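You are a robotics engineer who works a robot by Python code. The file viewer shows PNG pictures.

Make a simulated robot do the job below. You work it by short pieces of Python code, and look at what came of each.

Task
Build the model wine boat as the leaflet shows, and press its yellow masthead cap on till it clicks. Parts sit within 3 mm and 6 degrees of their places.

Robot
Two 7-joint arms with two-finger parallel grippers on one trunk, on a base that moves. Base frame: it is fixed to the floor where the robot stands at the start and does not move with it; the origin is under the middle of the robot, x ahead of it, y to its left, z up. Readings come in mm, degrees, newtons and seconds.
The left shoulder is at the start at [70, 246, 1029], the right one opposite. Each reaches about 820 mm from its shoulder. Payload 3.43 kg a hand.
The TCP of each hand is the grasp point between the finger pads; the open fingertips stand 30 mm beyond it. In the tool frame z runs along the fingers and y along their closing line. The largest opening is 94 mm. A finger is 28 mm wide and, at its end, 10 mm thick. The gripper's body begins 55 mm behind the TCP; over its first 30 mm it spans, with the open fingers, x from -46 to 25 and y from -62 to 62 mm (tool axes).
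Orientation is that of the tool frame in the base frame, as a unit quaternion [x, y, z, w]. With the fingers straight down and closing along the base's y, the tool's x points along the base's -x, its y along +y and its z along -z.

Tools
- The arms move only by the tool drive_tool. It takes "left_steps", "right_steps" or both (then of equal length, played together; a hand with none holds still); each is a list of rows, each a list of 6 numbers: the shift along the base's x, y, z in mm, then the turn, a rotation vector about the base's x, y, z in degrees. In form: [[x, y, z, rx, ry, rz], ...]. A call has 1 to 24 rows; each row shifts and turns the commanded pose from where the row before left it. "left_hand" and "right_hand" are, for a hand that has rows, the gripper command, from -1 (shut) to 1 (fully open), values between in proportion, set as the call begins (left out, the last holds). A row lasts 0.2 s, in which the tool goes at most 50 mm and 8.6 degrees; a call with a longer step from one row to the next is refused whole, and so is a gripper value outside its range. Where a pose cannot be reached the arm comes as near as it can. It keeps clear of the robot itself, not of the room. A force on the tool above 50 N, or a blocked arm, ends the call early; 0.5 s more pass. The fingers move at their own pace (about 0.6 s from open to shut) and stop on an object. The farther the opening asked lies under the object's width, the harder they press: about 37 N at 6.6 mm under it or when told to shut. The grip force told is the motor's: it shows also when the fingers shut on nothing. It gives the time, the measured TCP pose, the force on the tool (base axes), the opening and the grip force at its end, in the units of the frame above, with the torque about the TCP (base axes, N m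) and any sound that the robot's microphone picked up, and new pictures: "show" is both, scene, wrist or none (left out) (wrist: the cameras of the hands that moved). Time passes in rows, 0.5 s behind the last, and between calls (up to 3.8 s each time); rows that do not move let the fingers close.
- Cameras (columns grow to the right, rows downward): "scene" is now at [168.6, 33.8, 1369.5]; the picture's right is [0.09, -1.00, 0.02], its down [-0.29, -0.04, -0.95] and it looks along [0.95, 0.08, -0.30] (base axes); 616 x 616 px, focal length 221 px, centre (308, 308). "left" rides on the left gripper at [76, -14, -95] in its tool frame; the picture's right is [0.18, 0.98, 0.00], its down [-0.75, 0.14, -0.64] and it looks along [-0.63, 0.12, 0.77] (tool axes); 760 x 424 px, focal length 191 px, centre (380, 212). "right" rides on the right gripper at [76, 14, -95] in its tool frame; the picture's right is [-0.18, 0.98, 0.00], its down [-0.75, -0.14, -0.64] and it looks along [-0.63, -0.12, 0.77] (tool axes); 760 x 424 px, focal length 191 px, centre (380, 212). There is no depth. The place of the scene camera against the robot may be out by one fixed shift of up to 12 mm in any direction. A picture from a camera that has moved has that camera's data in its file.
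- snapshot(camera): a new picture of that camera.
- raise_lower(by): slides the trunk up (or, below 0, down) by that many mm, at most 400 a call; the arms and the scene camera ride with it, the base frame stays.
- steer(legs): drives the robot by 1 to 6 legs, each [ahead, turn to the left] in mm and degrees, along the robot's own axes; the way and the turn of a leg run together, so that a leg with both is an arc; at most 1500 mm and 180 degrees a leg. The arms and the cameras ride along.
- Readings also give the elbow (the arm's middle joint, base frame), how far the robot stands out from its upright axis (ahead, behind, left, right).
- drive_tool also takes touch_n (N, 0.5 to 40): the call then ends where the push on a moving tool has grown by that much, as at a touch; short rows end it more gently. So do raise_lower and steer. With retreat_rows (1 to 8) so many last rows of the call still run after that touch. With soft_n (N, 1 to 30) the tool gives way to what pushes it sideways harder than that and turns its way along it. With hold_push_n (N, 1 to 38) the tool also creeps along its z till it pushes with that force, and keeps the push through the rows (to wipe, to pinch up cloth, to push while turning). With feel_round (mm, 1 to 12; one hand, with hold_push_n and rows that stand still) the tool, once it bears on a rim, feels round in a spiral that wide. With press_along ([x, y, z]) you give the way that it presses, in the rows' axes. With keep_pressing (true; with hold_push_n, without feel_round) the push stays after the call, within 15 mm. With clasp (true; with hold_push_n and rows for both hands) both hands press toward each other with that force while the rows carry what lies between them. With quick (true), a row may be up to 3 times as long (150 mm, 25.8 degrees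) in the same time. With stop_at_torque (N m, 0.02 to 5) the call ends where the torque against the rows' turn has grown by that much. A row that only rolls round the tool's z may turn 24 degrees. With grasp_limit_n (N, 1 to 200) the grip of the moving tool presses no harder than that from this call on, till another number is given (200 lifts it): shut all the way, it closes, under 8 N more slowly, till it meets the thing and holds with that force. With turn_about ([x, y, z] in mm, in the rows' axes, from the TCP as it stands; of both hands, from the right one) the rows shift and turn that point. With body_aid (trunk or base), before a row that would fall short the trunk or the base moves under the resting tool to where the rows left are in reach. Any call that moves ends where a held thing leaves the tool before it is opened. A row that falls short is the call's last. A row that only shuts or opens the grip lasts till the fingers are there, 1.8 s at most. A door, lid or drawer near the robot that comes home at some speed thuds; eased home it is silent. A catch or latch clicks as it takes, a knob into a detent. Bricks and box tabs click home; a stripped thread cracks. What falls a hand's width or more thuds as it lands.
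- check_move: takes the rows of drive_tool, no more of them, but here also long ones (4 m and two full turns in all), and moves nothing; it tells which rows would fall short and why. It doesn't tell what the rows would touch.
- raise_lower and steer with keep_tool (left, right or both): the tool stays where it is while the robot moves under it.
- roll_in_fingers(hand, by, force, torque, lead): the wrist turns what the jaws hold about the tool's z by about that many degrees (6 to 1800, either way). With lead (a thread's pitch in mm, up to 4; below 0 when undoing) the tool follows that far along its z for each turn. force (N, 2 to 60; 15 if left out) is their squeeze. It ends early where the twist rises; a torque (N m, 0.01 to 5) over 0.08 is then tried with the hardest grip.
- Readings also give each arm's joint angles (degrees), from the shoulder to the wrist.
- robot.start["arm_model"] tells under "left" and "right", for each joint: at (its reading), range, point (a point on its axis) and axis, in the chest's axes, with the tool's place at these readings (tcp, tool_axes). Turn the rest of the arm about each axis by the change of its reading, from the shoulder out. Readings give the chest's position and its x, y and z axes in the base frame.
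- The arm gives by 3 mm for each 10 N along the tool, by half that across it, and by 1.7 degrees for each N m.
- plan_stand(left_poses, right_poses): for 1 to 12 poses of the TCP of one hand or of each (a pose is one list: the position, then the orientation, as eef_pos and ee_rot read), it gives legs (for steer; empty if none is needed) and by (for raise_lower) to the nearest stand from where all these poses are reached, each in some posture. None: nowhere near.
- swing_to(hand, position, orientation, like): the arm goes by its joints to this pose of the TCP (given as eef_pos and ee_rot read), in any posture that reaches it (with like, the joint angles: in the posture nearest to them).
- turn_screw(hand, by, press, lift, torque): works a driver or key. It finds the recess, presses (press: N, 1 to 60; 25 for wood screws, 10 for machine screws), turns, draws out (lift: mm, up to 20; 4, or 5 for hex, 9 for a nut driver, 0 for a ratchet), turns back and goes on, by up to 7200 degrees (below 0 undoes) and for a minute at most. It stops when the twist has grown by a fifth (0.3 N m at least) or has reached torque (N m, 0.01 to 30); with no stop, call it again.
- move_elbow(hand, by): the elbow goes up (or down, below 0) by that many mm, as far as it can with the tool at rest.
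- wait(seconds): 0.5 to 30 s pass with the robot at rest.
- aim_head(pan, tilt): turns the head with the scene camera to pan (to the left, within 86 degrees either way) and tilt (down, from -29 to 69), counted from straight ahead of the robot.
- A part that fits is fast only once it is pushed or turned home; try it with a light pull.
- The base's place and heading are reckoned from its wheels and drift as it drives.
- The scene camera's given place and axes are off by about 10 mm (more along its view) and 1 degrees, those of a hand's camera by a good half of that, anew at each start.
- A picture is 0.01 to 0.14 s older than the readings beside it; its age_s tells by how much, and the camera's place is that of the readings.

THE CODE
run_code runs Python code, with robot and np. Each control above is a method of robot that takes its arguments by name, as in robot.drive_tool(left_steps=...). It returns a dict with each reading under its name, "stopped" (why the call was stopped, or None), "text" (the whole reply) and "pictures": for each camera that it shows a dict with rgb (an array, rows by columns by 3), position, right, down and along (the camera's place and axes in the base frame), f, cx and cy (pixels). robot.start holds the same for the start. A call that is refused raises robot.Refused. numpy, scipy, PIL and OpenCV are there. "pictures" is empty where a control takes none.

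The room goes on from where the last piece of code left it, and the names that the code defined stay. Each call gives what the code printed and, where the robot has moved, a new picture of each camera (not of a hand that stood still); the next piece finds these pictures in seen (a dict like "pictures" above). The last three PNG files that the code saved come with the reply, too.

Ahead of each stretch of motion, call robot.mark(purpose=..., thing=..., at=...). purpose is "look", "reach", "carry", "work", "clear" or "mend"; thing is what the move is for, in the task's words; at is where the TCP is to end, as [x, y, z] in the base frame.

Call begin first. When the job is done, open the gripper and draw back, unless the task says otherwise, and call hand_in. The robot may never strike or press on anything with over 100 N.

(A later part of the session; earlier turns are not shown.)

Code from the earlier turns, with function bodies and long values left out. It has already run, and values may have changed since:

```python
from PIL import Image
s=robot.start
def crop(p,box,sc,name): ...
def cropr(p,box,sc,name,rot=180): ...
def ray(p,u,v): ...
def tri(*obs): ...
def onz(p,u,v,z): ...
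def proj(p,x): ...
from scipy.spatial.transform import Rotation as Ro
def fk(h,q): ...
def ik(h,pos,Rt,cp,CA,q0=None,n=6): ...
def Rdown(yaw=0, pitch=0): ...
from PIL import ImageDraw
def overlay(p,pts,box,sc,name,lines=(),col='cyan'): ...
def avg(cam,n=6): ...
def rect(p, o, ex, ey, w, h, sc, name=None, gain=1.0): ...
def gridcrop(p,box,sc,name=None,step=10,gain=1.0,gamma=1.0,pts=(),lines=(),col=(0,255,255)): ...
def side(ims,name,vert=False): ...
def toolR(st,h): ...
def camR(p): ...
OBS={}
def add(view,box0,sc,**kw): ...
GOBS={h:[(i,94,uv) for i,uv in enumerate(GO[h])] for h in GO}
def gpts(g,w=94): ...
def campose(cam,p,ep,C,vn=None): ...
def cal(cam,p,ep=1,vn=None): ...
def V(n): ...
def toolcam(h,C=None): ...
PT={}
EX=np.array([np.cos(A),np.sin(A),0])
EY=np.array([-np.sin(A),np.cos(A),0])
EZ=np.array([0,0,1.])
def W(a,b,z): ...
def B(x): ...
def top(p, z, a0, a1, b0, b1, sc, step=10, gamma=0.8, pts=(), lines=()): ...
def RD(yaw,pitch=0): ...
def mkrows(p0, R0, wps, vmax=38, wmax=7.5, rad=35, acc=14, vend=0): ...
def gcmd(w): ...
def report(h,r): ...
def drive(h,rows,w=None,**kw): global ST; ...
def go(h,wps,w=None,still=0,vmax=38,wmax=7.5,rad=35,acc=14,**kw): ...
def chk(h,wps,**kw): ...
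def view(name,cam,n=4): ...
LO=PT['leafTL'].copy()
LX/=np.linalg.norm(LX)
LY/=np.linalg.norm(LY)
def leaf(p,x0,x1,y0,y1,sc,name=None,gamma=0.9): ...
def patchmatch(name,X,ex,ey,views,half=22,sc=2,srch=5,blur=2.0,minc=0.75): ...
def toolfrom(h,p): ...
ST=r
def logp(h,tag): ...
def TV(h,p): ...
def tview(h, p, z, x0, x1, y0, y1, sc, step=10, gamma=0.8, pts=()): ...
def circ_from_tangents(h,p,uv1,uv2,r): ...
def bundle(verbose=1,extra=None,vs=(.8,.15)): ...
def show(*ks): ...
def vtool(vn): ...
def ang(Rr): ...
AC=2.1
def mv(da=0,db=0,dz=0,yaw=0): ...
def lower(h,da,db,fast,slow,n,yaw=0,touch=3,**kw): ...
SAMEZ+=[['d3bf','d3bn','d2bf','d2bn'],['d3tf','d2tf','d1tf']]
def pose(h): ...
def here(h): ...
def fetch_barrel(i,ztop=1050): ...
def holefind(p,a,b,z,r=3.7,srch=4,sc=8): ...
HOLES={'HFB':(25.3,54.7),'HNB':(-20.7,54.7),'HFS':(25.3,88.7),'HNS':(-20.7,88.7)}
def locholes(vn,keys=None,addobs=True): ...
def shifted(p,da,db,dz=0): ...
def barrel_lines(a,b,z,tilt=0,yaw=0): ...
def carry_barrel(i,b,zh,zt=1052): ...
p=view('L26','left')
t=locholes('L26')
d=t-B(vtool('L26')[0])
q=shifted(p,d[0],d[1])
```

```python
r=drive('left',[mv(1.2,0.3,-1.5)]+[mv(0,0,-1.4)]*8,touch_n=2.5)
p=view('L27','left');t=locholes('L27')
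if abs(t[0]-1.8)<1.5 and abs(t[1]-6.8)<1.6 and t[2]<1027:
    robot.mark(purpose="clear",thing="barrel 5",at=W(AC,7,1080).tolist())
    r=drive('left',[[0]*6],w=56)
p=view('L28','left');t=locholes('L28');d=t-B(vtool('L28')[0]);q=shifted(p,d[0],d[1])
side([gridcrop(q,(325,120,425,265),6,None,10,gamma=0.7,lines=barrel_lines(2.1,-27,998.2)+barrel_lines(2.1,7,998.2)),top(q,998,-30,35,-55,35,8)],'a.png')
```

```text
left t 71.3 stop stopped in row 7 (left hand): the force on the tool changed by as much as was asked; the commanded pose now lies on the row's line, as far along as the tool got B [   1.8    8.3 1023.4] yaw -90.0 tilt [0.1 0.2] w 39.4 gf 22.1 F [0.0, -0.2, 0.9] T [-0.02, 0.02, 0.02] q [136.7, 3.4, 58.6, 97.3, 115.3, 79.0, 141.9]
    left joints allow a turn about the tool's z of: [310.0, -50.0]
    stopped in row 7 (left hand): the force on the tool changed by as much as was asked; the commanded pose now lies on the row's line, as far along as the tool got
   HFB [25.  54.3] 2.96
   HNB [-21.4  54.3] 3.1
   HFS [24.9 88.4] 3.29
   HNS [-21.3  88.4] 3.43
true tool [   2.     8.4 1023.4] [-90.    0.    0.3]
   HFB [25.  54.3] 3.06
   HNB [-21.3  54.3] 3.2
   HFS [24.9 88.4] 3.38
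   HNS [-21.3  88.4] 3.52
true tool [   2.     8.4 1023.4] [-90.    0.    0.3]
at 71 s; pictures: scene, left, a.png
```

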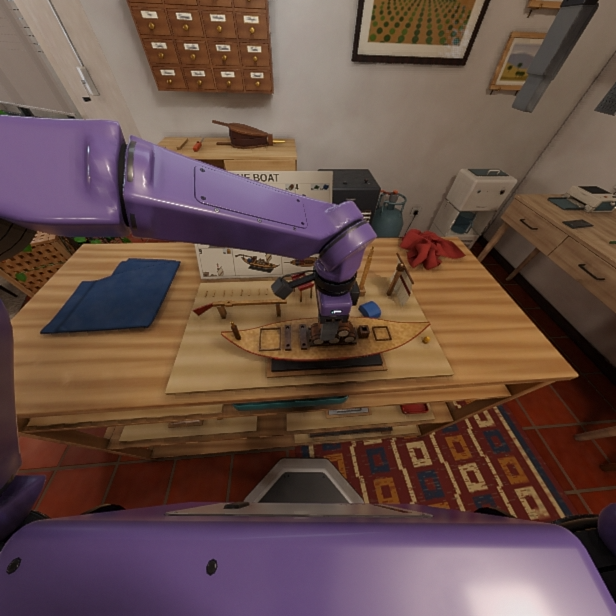

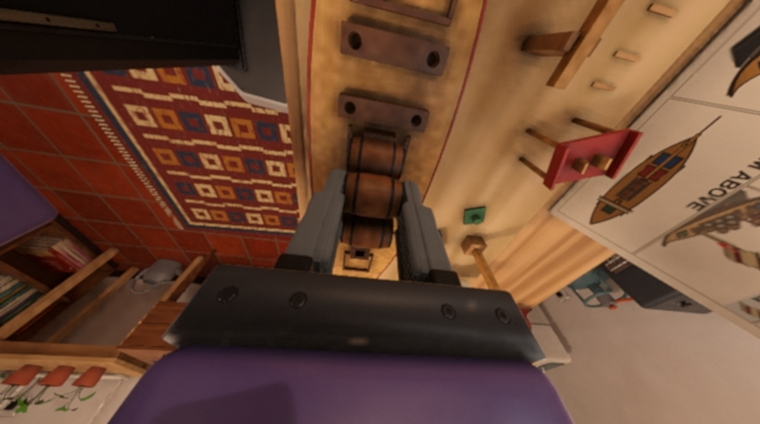

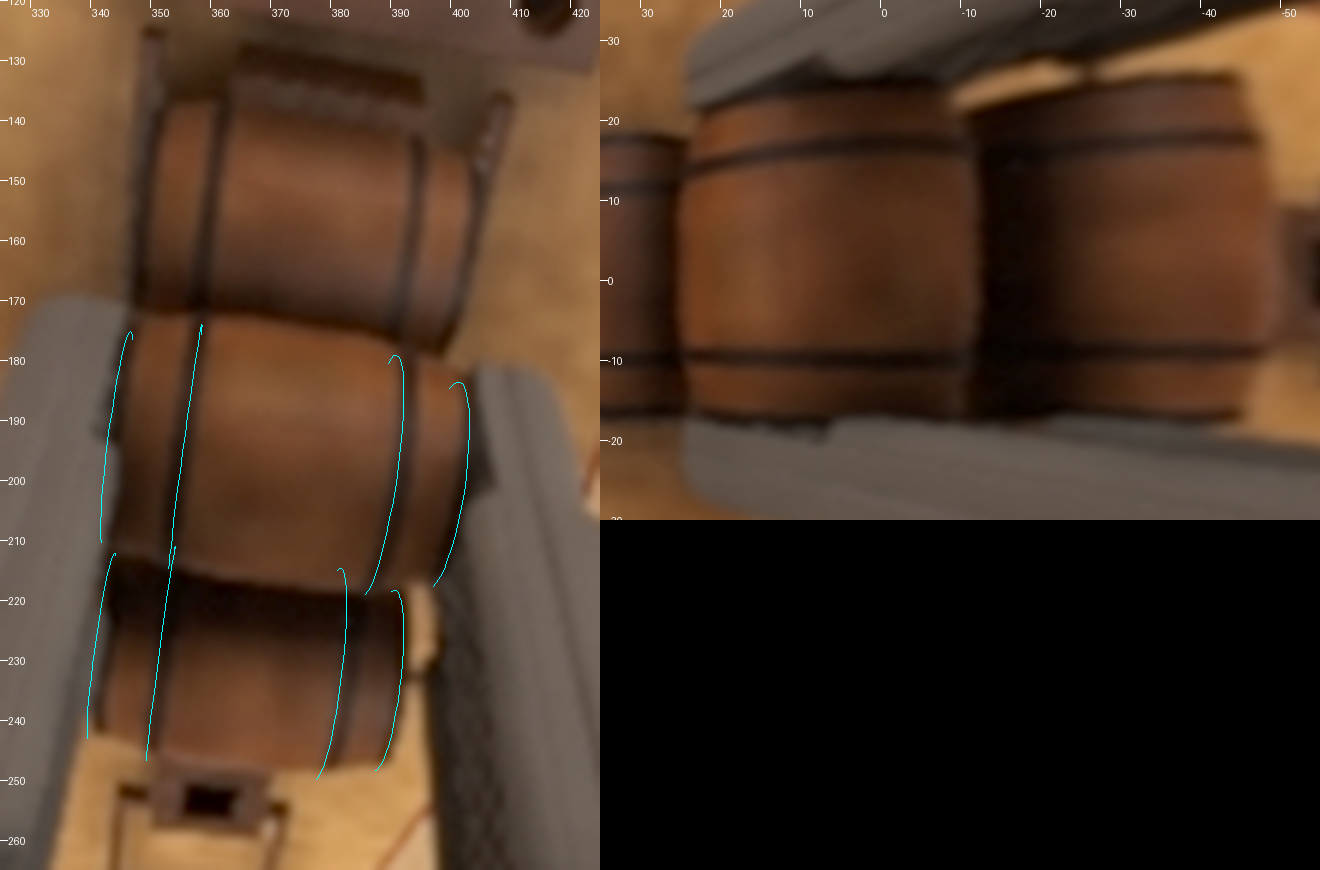

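```python
robot.mark(purpose="clear",thing="barrel 5",at=W(AC,7,1080).tolist())
r=drive('left',[[0]*6],w=56)
p=view('L29','left');t=locholes('L29');d=t-B(vtool('L29')[0]);q=shifted(p,d[0],d[1])
side([gridcrop(q,(325,120,425,265),6,None,10,gamma=0.7,lines=barrel_lines(2.1,-27,998.2)+barrel_lines(2.1,7,998.2)),top(q,998,-30,35,-55,35,8)],'a.png')
def planeview(p,o,ex,ey,x0,x1,y0,y1,sc,step=20,gamma=0.6):
    # right=+ex, up=+ey
    im=rect(p,np.array(o)+x0*np.array(ex)+y1*np.array(ey),ex,-np.array(ey),x1-x0,y1-y0,sc);im=Image.fromarray((255*(im/255.)**gamma).astype(np.uint8));d=ImageDraw.Draw(im)
    for x in range(int(np.ceil(x0/step)*step),int(x1),step): u=(x-x0)*sc;d.line([u,0,u,7],fill='white');d.text((u+2,7),str(x),fill='white')
    for y in range(int(np.ceil(y0/step)*step),int(y1),step): v=(y1-y)*sc;d.line([0,v,7,v],fill='white');d.text((8,v-5),str(y),fill='white')
    return im
S3=view('S3','scene')
def perp(p,o):
    d=np.array(o)-p['position'];d[2]=0;d/=np.linalg.norm(d);print('view azimuth',np.degrees(np.arctan2(d[1],d[0])).round(0));return np.array([d[1],-d[0],0])
oL=V('L0')['position']-toolR(s,'left')@toolcam('left')[0];oR=V('R0')['position']-toolR(s,'right')@toolcam('right')[0];o3=pose('left')[0]
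side([planeview(V('S0'),oL,perp(V('S0'),oL),EZ,-110,90,-40,240,2.4),planeview(V('S0'),oR,perp(V('S0'),oR),EZ,-90,90,-40,240,2.4),planeview(S3,o3,perp(S3,o3),EZ,-120,90,-40,240,2.4)],'b.png')
```

```text
left t 71.9 stop None B [   2.1    9.5 1023. ] yaw -90.0 tilt [0.  0.1] w 56.3 gf 0.1 F [-0.3, 0.1, 0.5] T [-0.01, -0.01, 0.01] q [136.7, 3.5, 58.6, 97.5, 115.3, 78.8, 141.9]
    left_mean force: [0.22, 0.04, 0.32]
    right_mean force: [0.01, 0.5, -0.14]
    left joints allow a turn about the tool's z of: [310.0, -50.0]
   HFB [25.3 55.6] 3.01
   HNB [-21.   55.7] 3.06
   HFS [25.4 89.8] 3.37
   HNS [-20.8  89.8] 3.51
true tool [   2.1    9.  1022.9] [-90.   -0.    0.2]
view azimuth 32.0
view azimuth -44.0
view azimuth -9.0
at 72 s; pictures: scene, left, a.png, b.png
```

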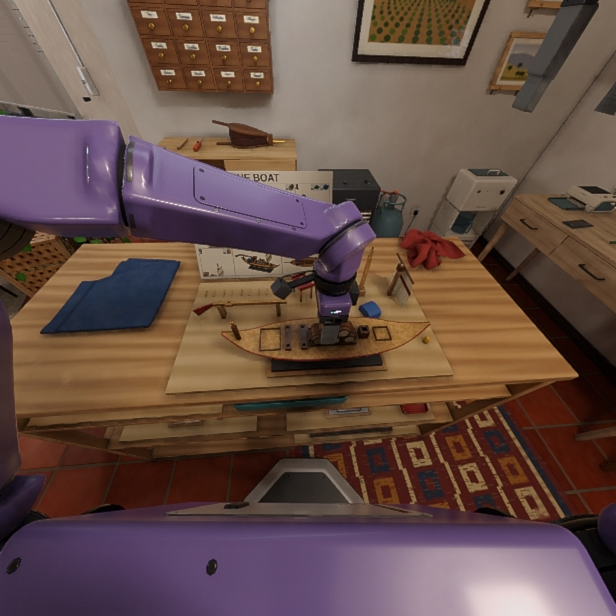

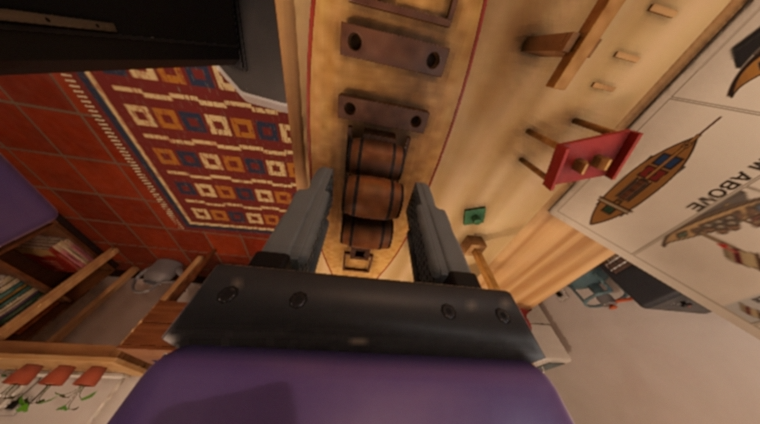

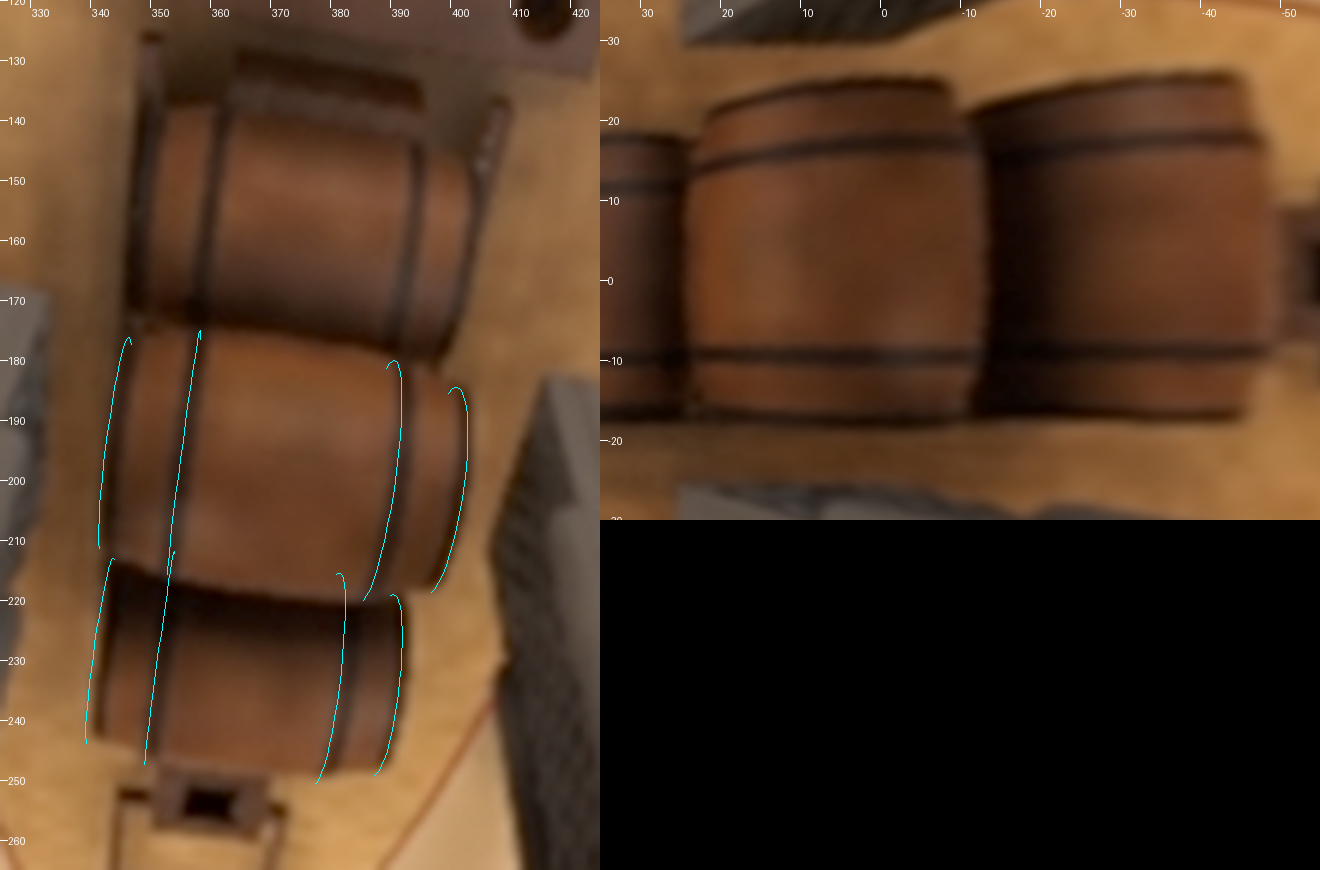

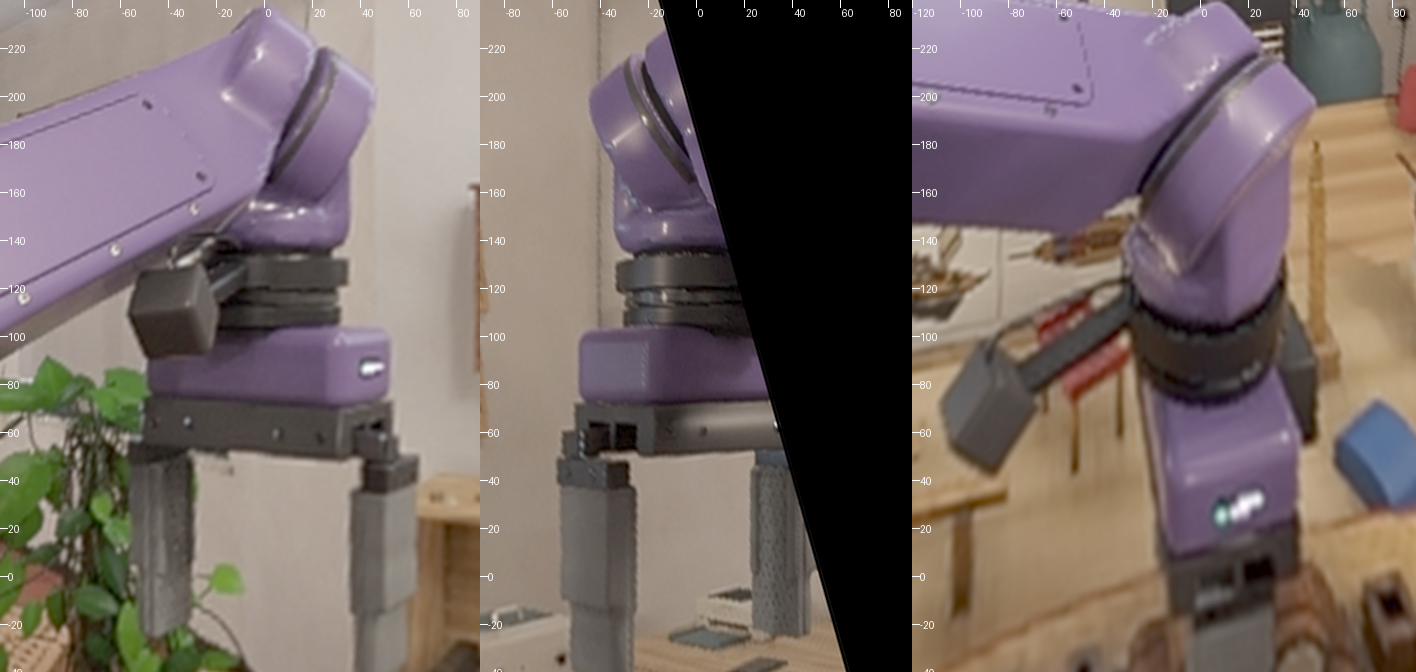

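```python
side([top(V(v),905,70,215,-175,-45,3.6) for v in ['R2','S2','L2']],'a.png')
side([gridcrop(V('R2'),(410,75,450,115),12,None,5,gamma=0.7),gridcrop(V('S2'),(352,295,386,325),14,None,5,gamma=0.7),gridcrop(V('L2'),(157,35,210,82),10,None,5,gamma=0.7)],'b.png')
```

```text
at 72 s; pictures: a.png, b.png
```

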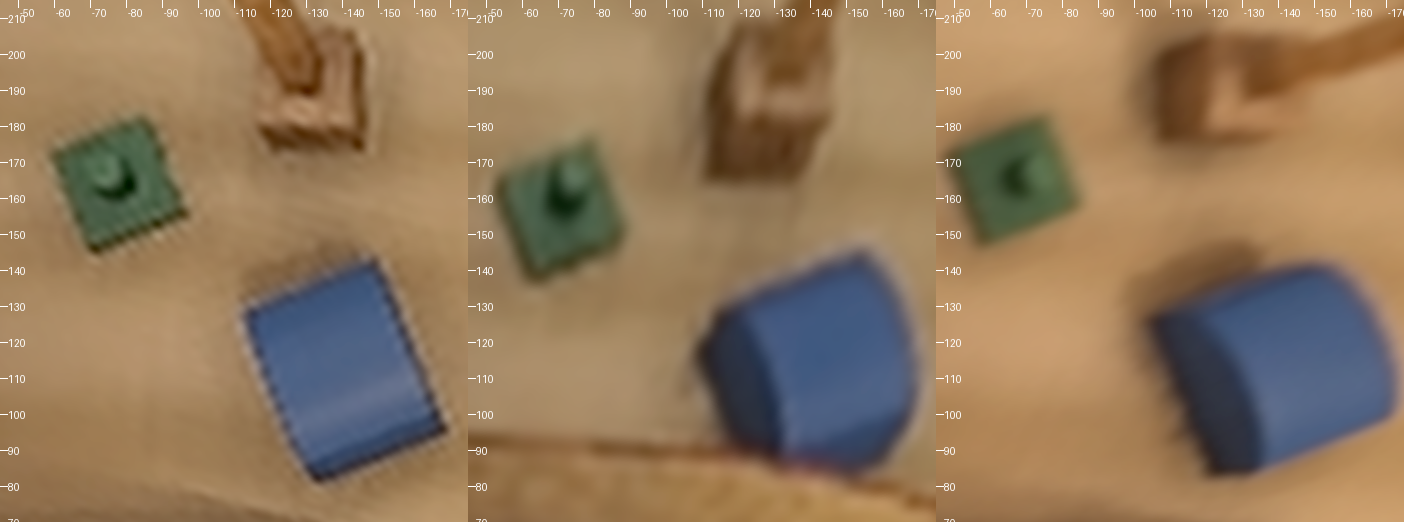

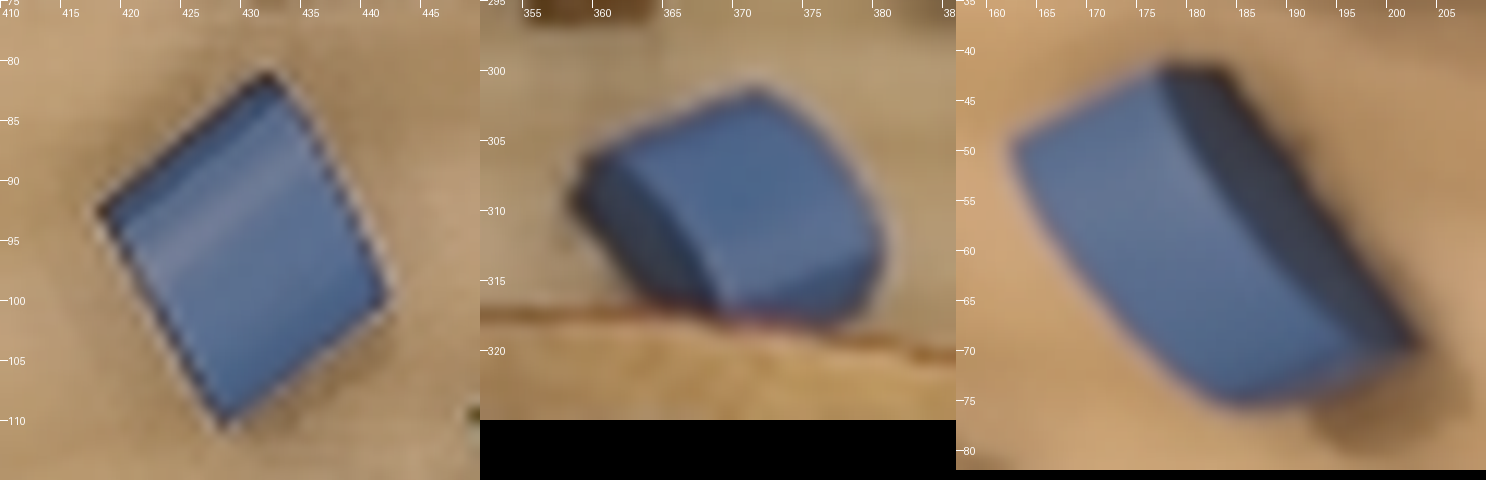

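```python
def seg(p,q,r,n=None):
    p,q=np.array(p,float),np.array(q,float);n=n or int(np.linalg.norm(q-p)/4)+2
    return np.c_[np.linspace(p,q,n),np.full(n,r)]
OB={'mast':seg(W(190.7,-130,890),W(190.7,-130,1060),7),
 'sail':np.vstack([seg(W(120,-230.5,997),W(243,-230.5,997),4),seg(W(180,-219,890),W(180,-219,1006),10),seg(W(122,-245,950),W(240,-245,950),8)]),
 'post':seg(W(1,194,965),W(1,194,1028),6),
 'barrels':np.vstack([seg(W(-6,b,z),W(10,b,z),17) for b,z in [(24,973),(-10,973),(-44,973),(7,998),(-27,998)]]),
 'bow':seg(W(1,-225,992),W(1,-180,970),5),'stern':seg(W(0,224,992),W(0,180,970),5),'step':seg(W(2,-80.5,960),W(2,-80.5,972),13),
 'oar':seg(W(127,90,940),W(127,290,940),8),'plat':seg(W(180,38,945),W(210,52,945),26),
 'leaf':np.vstack([seg(LO+x*LX,LO+x*LX+297*LY,2,30) for x in range(0,421,15)])}
def handdist(h,pos,Rr,w,P,fingers=True):
    sg=1 if h=='right' else -1;X=Rr.inv().apply(P[:,:3]-pos);yb=max(48,w/2+15)
    bx=[((-25,-yb,-105),(25,yb,-53)),((-46,-47,-112),(-25,47,-55)),((64,min(sg*-6,sg*38),-127),(104,max(sg*-6,sg*38),-80)),((30,min(sg*-10,sg*24),-127),(80,max(sg*-10,sg*24),-98))]
    if fingers: bx+=[((-14,w/2,-55),(14,w/2+16,8)),((-14,-w/2-16,-55),(14,-w/2,8)),((-14,w/2,8),(14,w/2+10,30)),((-14,-w/2-10,8),(14,-w/2,30))]
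    d=[np.linalg.norm(np.maximum(0,np.maximum(np.array(lo)-X,X-np.array(hi))),axis=1) for lo,hi in bx]
    d.append(np.hypot(np.maximum(0,np.hypot(X[:,0],X[:,1])-36),np.maximum(0,np.maximum(-165-X[:,2],X[:,2]+105))))
    d.append(np.linalg.norm(X-[0,0,-190],axis=1)-55)
    return (np.min(d,0)-P[:,3]).min()
def clearance(h,rows,w,skip=()):
    p,Rr=pose(h);p=p.copy();res={}
    for i,row in enumerate(rows):
        for k in range(3):
            p=p+np.array(row[:3])/3;Rr=Ro.from_rotvec(np.radians(row[3:])/3)*Rr
            for n,P in OB.items():
                if n in skip:continue
                d=handdist(h,p,Rr,w,P)
                if d<res.get(n,(1e9,))[0]:res[n]=(round(float(d),1),i)
    print({k:v for k,v in res.items() if v[0]<45})
HK=np.array([168.2,-74.9])
for yaw in (65,70,75,80):
    rows=mkrows(*pose('right'),[(W(160,-72,1130),RD(yaw)),(W(*HK,1060),None),(W(*HK,923.5),None)],vmax=44)
    print(yaw,len(rows));clearance('right',rows,24)
rowsR=mkrows(*pose('right'),[(W(160,-72,1130),RD(72)),(W(*HK,1060),None),(W(*HK,975),None)],vmax=40)
p0=here('left')
rowsL=mkrows(*pose('left'),[(W(p0[0],p0[1],1085),None),(W(165,300,1100),RD(-75))],vmax=42);print(len(rowsL),len(rowsR));clearance('left',rowsL,56)
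def pad(a,b,lead=0):
    b=[[0]*6]*lead+b;n=max(len(a),len(b));return a+[[0]*6]*(n-len(a)),b+[[0]*6]*(n-len(b))
rl,rr=pad(rowsL,rowsR,3)
print(robot.check_move(left_steps=rl,right_steps=rr)['text'])
```

```text
65 17
{'mast': (8.4, 13), 'plat': (43.9, 16)}
70 17
{'mast': (12.1, 16)}
75 18
{'mast': (15.4, 17), 'sail': (43.4, 17)}
80 19
{'mast': (14.7, 17), 'sail': (37.2, 18)}
12 17
{'barrels': (2.9, 0)}
every row is in reach
at 72 s; pictures: scene
```

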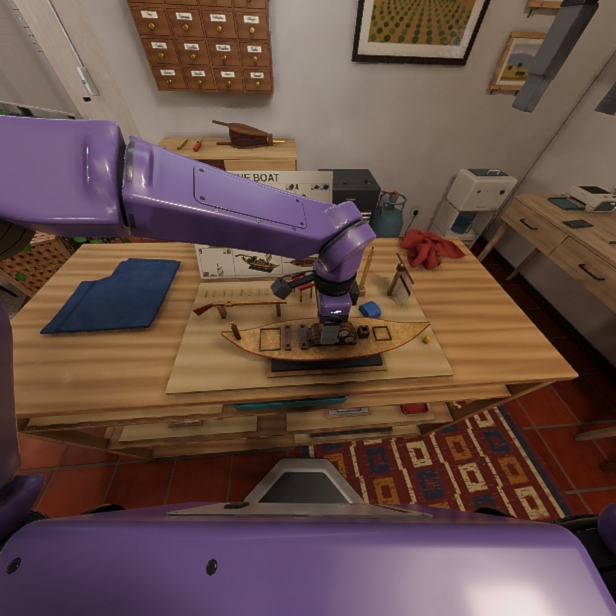

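```python
def drive2(rl,rr,wl=None,wr=None,**kw):
    global ST
    a=dict(left_steps=rl,right_steps=rr)
    if wl is not None:a['left_hand']=gcmd(wl)
    if wr is not None:a['right_hand']=gcmd(wr)
    r=robot.drive_tool(**a,**kw);ST=r;report('left',r);report('right',r);return r
rowsR=mkrows(*pose('right'),[(W(160,-72,1130),RD(76)),(W(*HK,1070),None),(W(*HK,1020),None)],vmax=42)
rl,rr=pad(rowsL,rowsR,3);clearance('right',rr,24)
robot.mark(purpose="reach",thing="green hatch",at=W(*HK,923.5).tolist())
r=drive2(rl,rr,None,24);logp('right','hov')
p=view('R3','right')
gridcrop(p,(0,0,760,424),2,'a.png',20,pts=list(PT.values()))
```

```text
{'mast': (19.4, 18)}
left t 76.9 stop None B [ 164.2  297.2 1100.3] yaw -74.7 tilt [0.1 0.1] w 56.3 gf 0.0 F [0.4, -0.4, 0.4] T [0.03, 0.03, -0.02] q [144.1, 31.4, 36.1, 83.5, 105.1, 98.3, 106.6]
    left joints allow a turn about the tool's z of: [270.0, -70.0]
    right joints allow a turn about the tool's z of: [80.0, -280.0]
right t 76.9 stop None B [ 167.9  -76.7 1020. ] yaw 75.9 tilt [ 0.1 -0.2] w 24.0 gf 0.2 F [0.3, -0.1, 0.3] T [-0.01, -0.01, 0.0] q [130.7, 10.5, 36.6, 74.1, 121.6, 82.2, 108.6]
    left joints allow a turn about the tool's z of: [270.0, -70.0]
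    right joints allow a turn about the tool's z of: [80.0, -280.0]
   cam-derived [ 167.4  -76.6 1018.9]
at 77 s; pictures: scene, right, left, a.png
```

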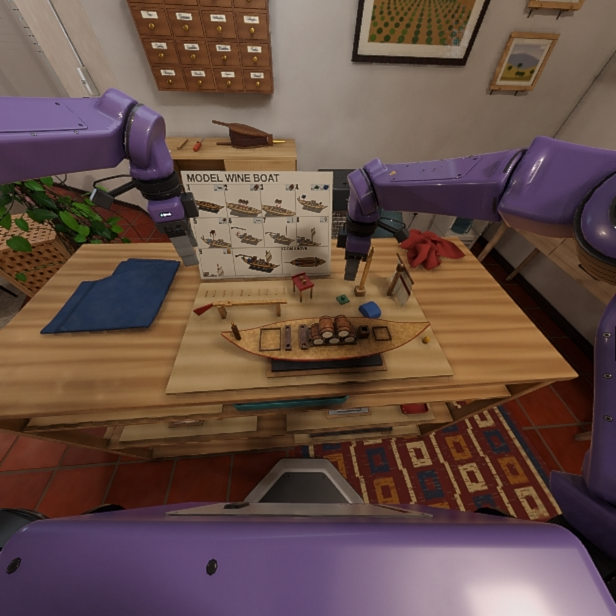

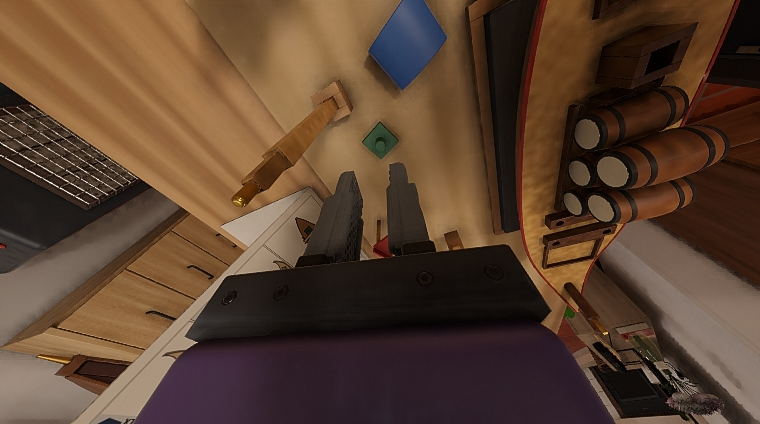

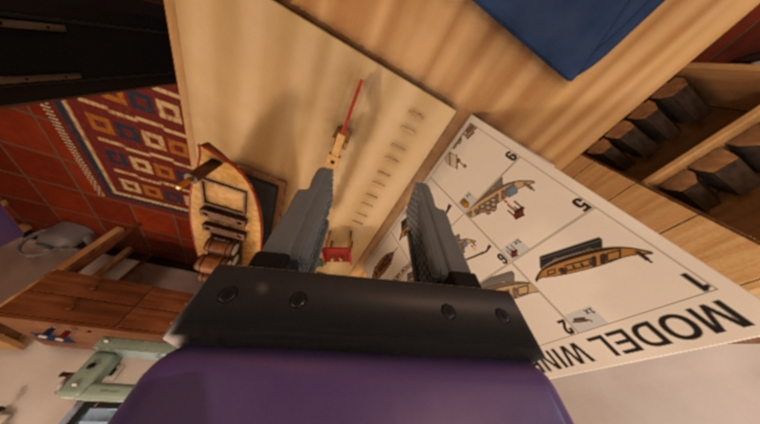

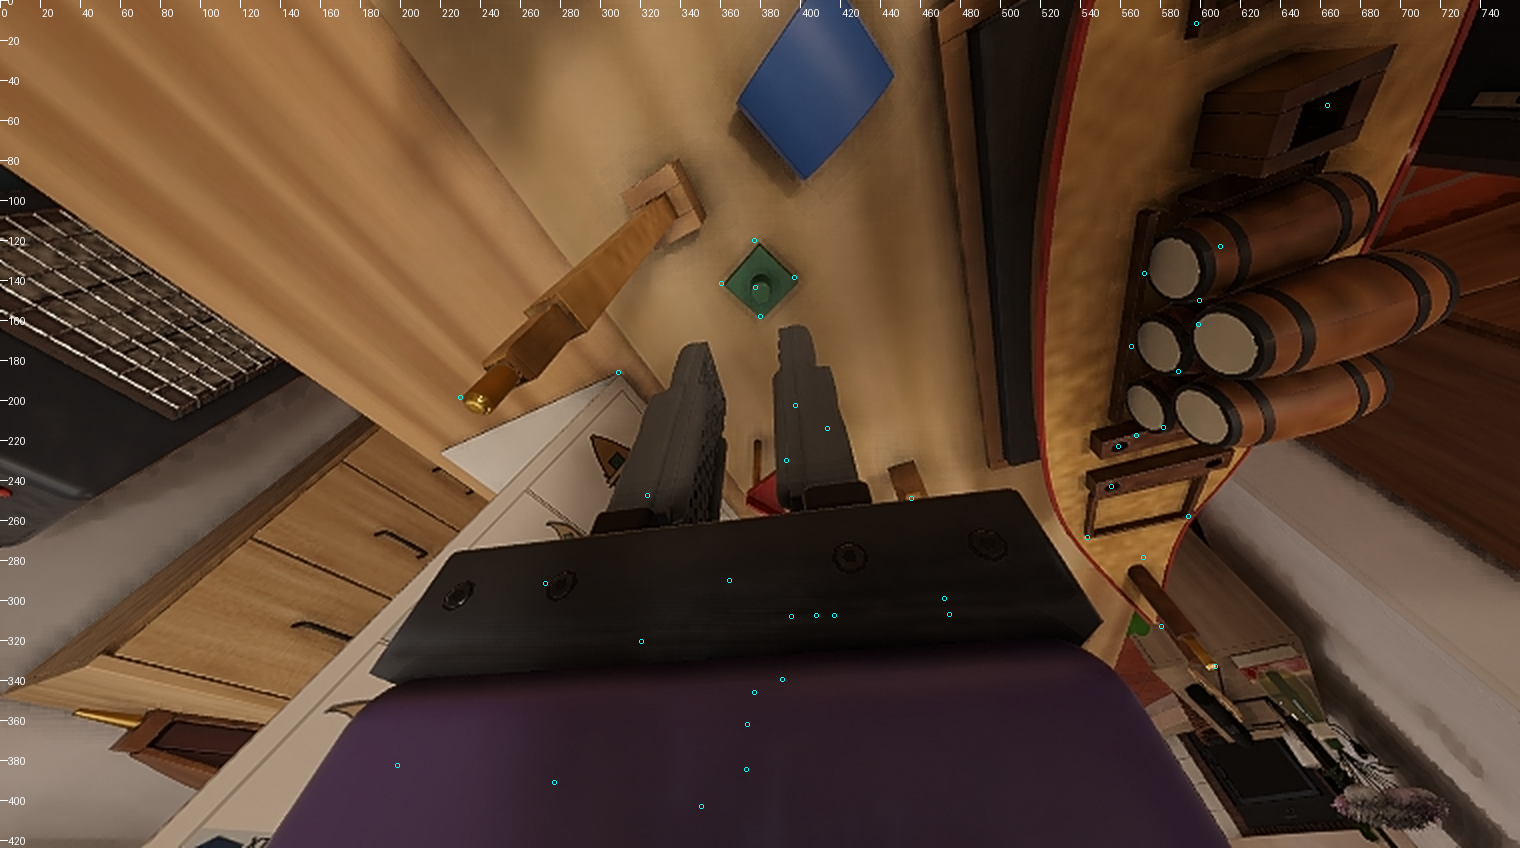

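```python
gridcrop(p,(220,70,420,220),7,'a.png',10,gamma=0.7)
gridcrop(p,(535,195,635,345),8,'b.png',10,gamma=0.6)
gridcrop(p,(580,0,720,110),8,'c.png',10,gamma=0.5)
pl=view('L30','left')
```

```text
at 77 s; pictures: a.png, b.png, c.png
```

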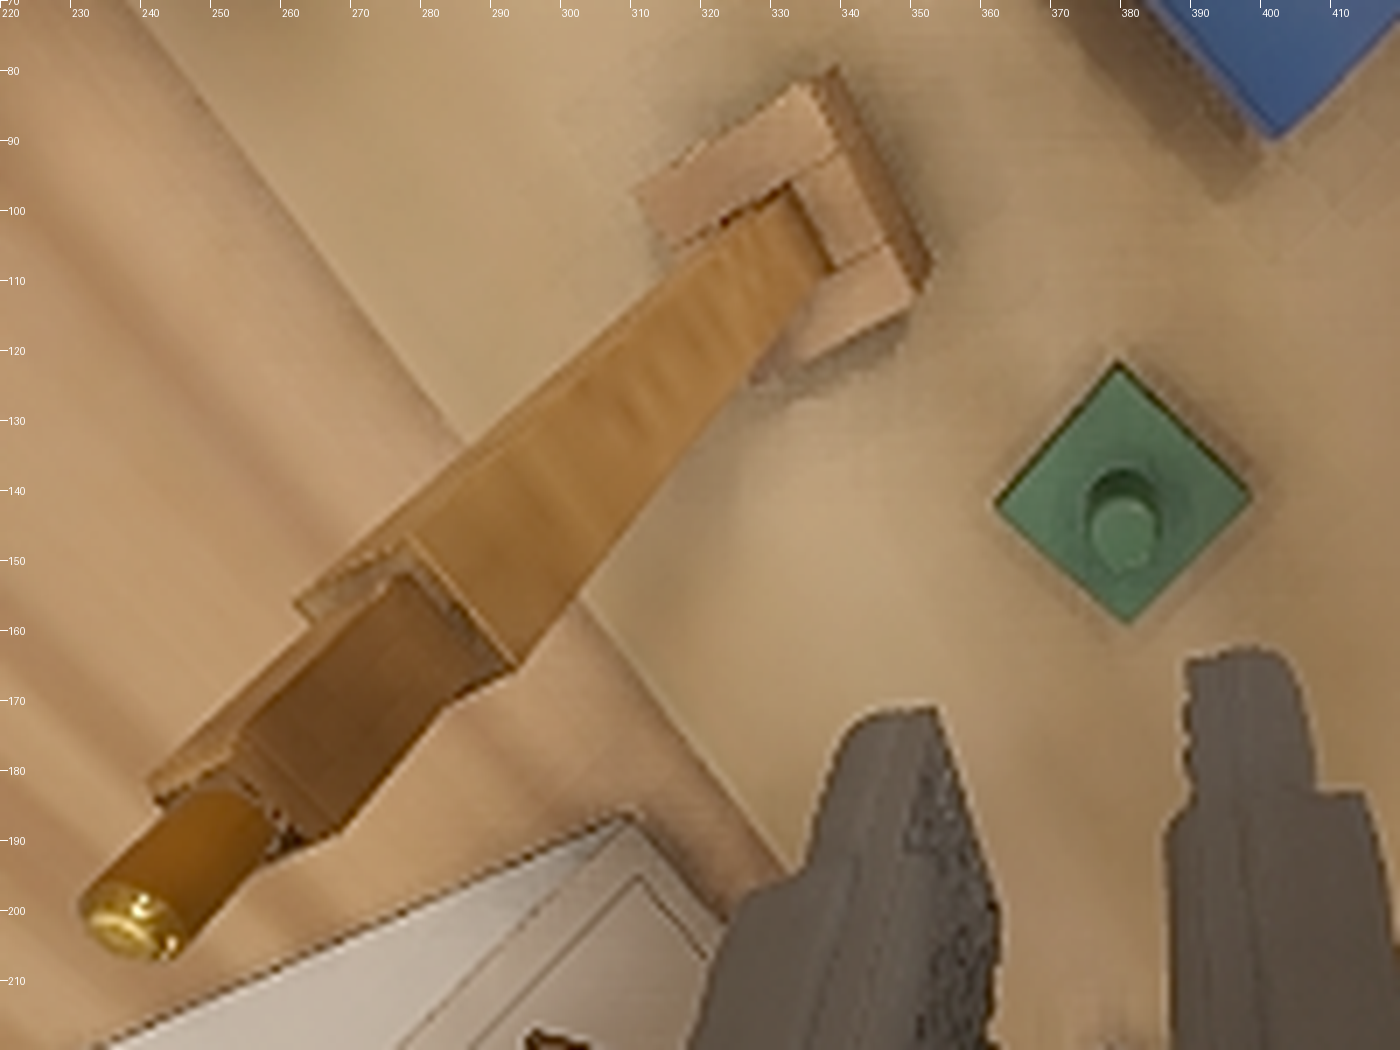

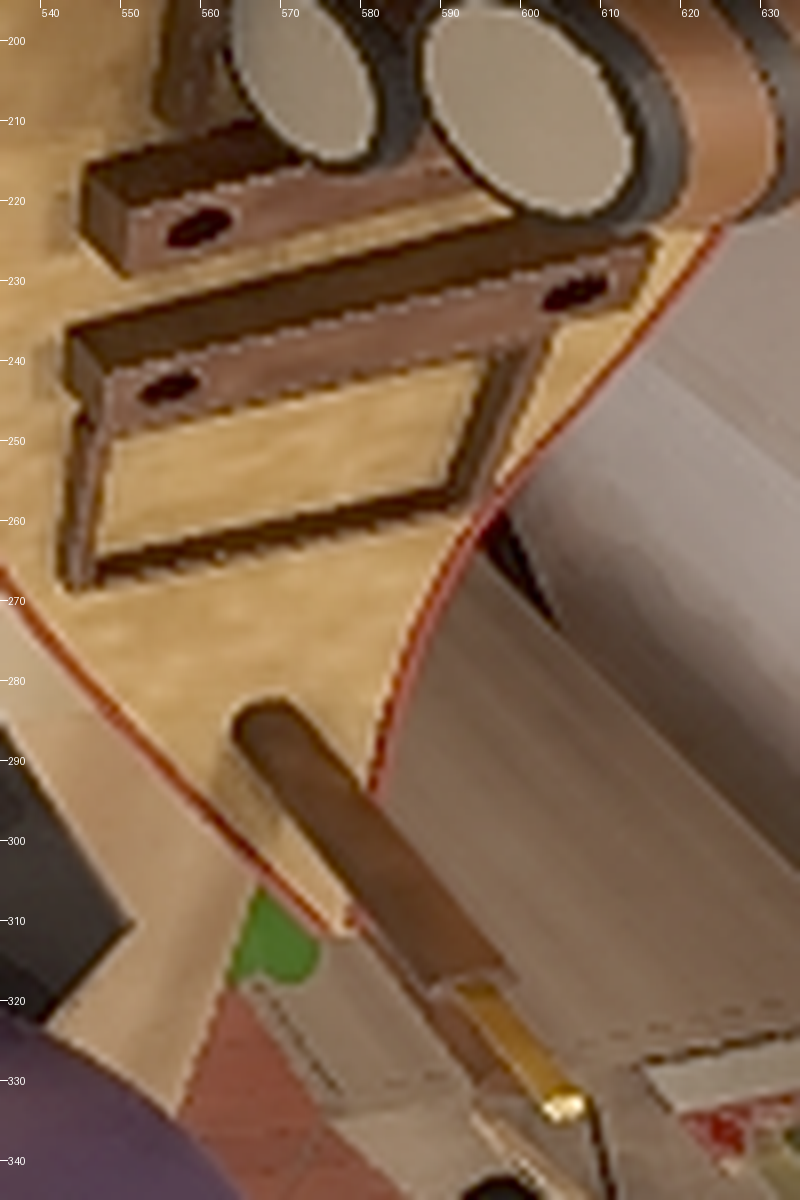

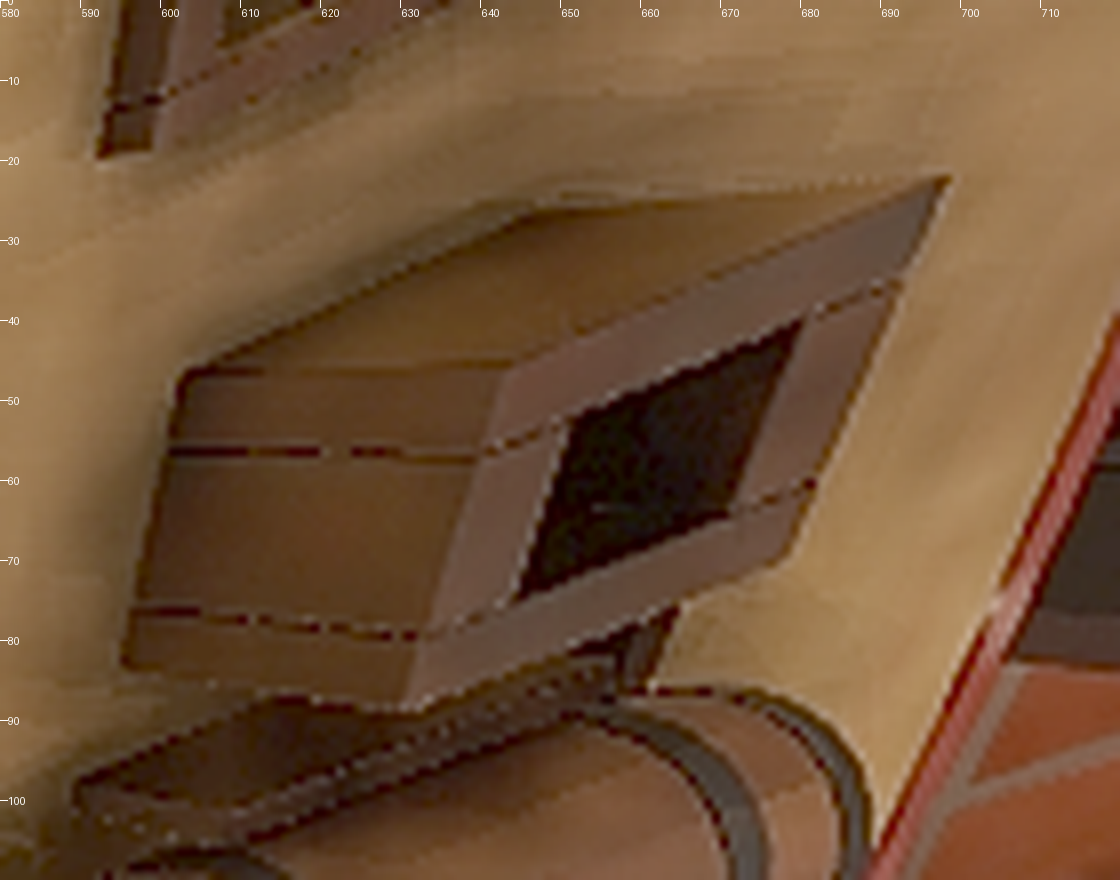

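```python
add('R3',(220,70),7,gR=(1118,367),gB=(994,505),gF=(1252,496),gL=(1127,625),gknob=(1123,531),masttop=(128,930),leafBR=(628,815))
add('R3',(535,195),8,HFB=(200,227),HFS=(170,386),HNS=(576,292),pintop=(565,1105),cFS=(80,580))
add('R3',(580,0),8,step=(653,464),hFS=(185,110))
GOBS['right']+=[(0,24,(220+938/7,70+708/7)),(2,24,(220+1186/7,70+661/7))]
for k in OBS:
    for v in ['L12','L13','L14','L15','L16','L19','L20','L22','L23','L24','L27','L28','L29']: OBS[k].pop(v,None)
for k in ['d3bf','d3bn','d3tf','d2tf','d2bf','d2bn','d1tf','railF']: OBS.pop(k,None)
SAMEZ+=[['HFB','HNB','HNS','HFS'],['gL','gR','gB','gF']]
import time;t0=time.time()
bundle();print(time.time()-t0)
show('HFS','HFB','HNB','HNS','step','hFB','hFS','hNB','hNS','cFS','cNS','pintop','masttop','gknob','gL','gR','gF','gB','footF','footR','footL','boardBL')
print(B(vtool('R3')[0]),ang(vtool('R3')[1]))
```

```text
d [[ 3.93  5.65 11.98 -0.84  0.12 -0.66]
 [ 5.65 -5.72  6.38  0.28 -0.03  0.48]
 [ 4.78 -0.93  5.81 -0.11 -0.59  0.12]] 
sh [-1.7  -2.46 -8.01] e0 [-1.88 -0.64  0.31] g [ 13.25  29.64  24.45 -62.59  21.14  38.52  23.51  46.35 -53.84  23.53  46.2  -72.41]
S0 10 rms 0.29 {} [-0.07 -0.04  0.05  0.02 -0.01  0.01]
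R0 19 rms 0.68 {'gknob': [0.7, 1.5], 'step': [0.1, 1.9], 'cFS': [-1.7, 0.9], 'leafTL': [-0.5, -1.3]} [ 0.33  0.34  0.37 -0.07  0.05  0.06]
L0 10 rms 0.50 {'FL': [-1.4, 0.4]} [ 0.07 -0.47 -0.18 -0.08  0.07 -0.1 ]
S1 18 rms 0.15 {} [-0.34  0.15  0.17 -0.01  0.02  0.02]
S2 50 rms 0.24 {} [ 0.39 -0.16 -0.34 -0.02  0.01 -0.01]
R2 40 rms 0.32 {'sailpin': [0.3, 1.3]} [-0.4   0.52  0.2  -0.04  0.01 -0.11]
L2 28 rms 0.25 {} [-0.3  -0.04 -0.07  0.04  0.08 -0.11]
L3 13 rms 0.43 {'cFS': [-1.8, -0.8]} [-0.48 -0.59 -0.05  0.   -0.06 -0.08]
L4 3 rms 0.26 {} [-0.01  0.72 -0.29  0.05 -0.   -0.03]
L5 1 rms 0.04 {} [-0.21  0.01 -0.1   0.    0.02 -0.  ]
L6 15 rms 0.55 {'step': [0.7, -1.8]} [-0.26  0.48  0.1  -0.1  -0.07  0.24]
L7 14 rms 0.27 {} [-0.14 -0.84 -0.22  0.02  0.07 -0.01]
L11 8 rms 0.40 {} [ 0.21  0.93  0.38  0.04 -0.03  0.01]
L18 4 rms 0.12 {} [ 0.22 -0.22 -0.31 -0.02 -0.01 -0.  ]
L26 4 rms 0.09 {} [ 0.28  0.42  0.19  0.04 -0.03  0.01]
R3 14 rms 0.32 {} [ 0.79 -1.52  0.11  0.08  0.03 -0.02]
gripright 14 rms 0.46 {3: [-0.3, -1.8]} 
gripleft 15 rms 0.44 {} 
11.367563009262085
HFS [ 24.9  88.8 966.9]
HFB [ 25.  55. 967.]
HNB [-21.2  54.8 966.9]
HNS [-21.2  88.9 966.9]
step [  2.  -79.6 980.7]
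hFB [  18.8 -141.3  960.4]
hFS [  18.2 -107.   960.3]
hNB [ -15.1 -141.5  960.6]
hNS [ -15.7 -106.4  960.2]
cFS [ 29.  149.4 960.7]
cNS [-24.6 149.6 961.2]
pintop [   1.5  194.9 1027.9]
masttop [ 190.1 -129.4 1060.8]
gknob [167.  -73.5 904.5]
gL [174.7 -54.3 893.5]
gR [159.  -92.6 893.6]
gF [147.3 -65.7 893.3]
gB [186.2 -82.  893.8]
footF [167.5  50.4 889. ]
footR [180.6  19.3 889.5]
footL [208.7  68.9 889.4]
boardBL [262.2 359.1 888. ]
[ 168.   -78.1 1019.1] [75.9  0.1 -0.2]
at 77 s; pictures: none, as the robot has not moved
```

```python
OBS['step'].pop('L6');OBS['step'].pop('R0')
HOLES={'HFB':(25.0,54.9),'HNB':(-21.2,54.9),'HFS':(25.0,88.9),'HNS':(-21.2,88.9)}
def rel(h,da,db,dz,yaw=0,via=None,**kw):
    p,Rr=pose(h);wps=[]
    if via is not None:wps.append((p+via[0]*EX+via[1]*EY+via[2]*EZ,None))
    wps.append((p+da*EX+db*EY+dz*EZ,Ro.from_euler('z',yaw,degrees=True)*Rr))
    return mkrows(p,Rr,wps,**kw)
rows=rel('right',-1.1,3.8,-93,via=(-1.1,3.8,-30),vmax=24,acc=8);clearance('right',rows,24)
r=drive('right',rows);logp('right','hatch')
p=view('R4','right')
gridcrop(p,(310,130,450,240),8,'a.png',10,gamma=0.7,pts=[PT[k] for k in ['gL','gR','gF','gB','gknob']])
tview('right',p,21.5,-30,30,-30,30,10).save('b.png')
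```

```text
{'mast': (15.7, 1), 'sail': (44.9, 5)}
right t 78.4 stop None B [165.1 -73.8 927.1] yaw 76.0 tilt [ 0.1 -0. ] w 24.0 gf 0.1 F [0.9, -0.2, -0.1] T [0.02, 0.01, -0.01] q [121.9, 10.2, 35.9, 76.5, 120.1, 70.3, 116.2]
    right joints allow a turn about the tool's z of: [60.0, -290.0]
   cam-derived [164.7 -74.1 926.9]
at 78 s; pictures: scene, right, a.png, b.png
```

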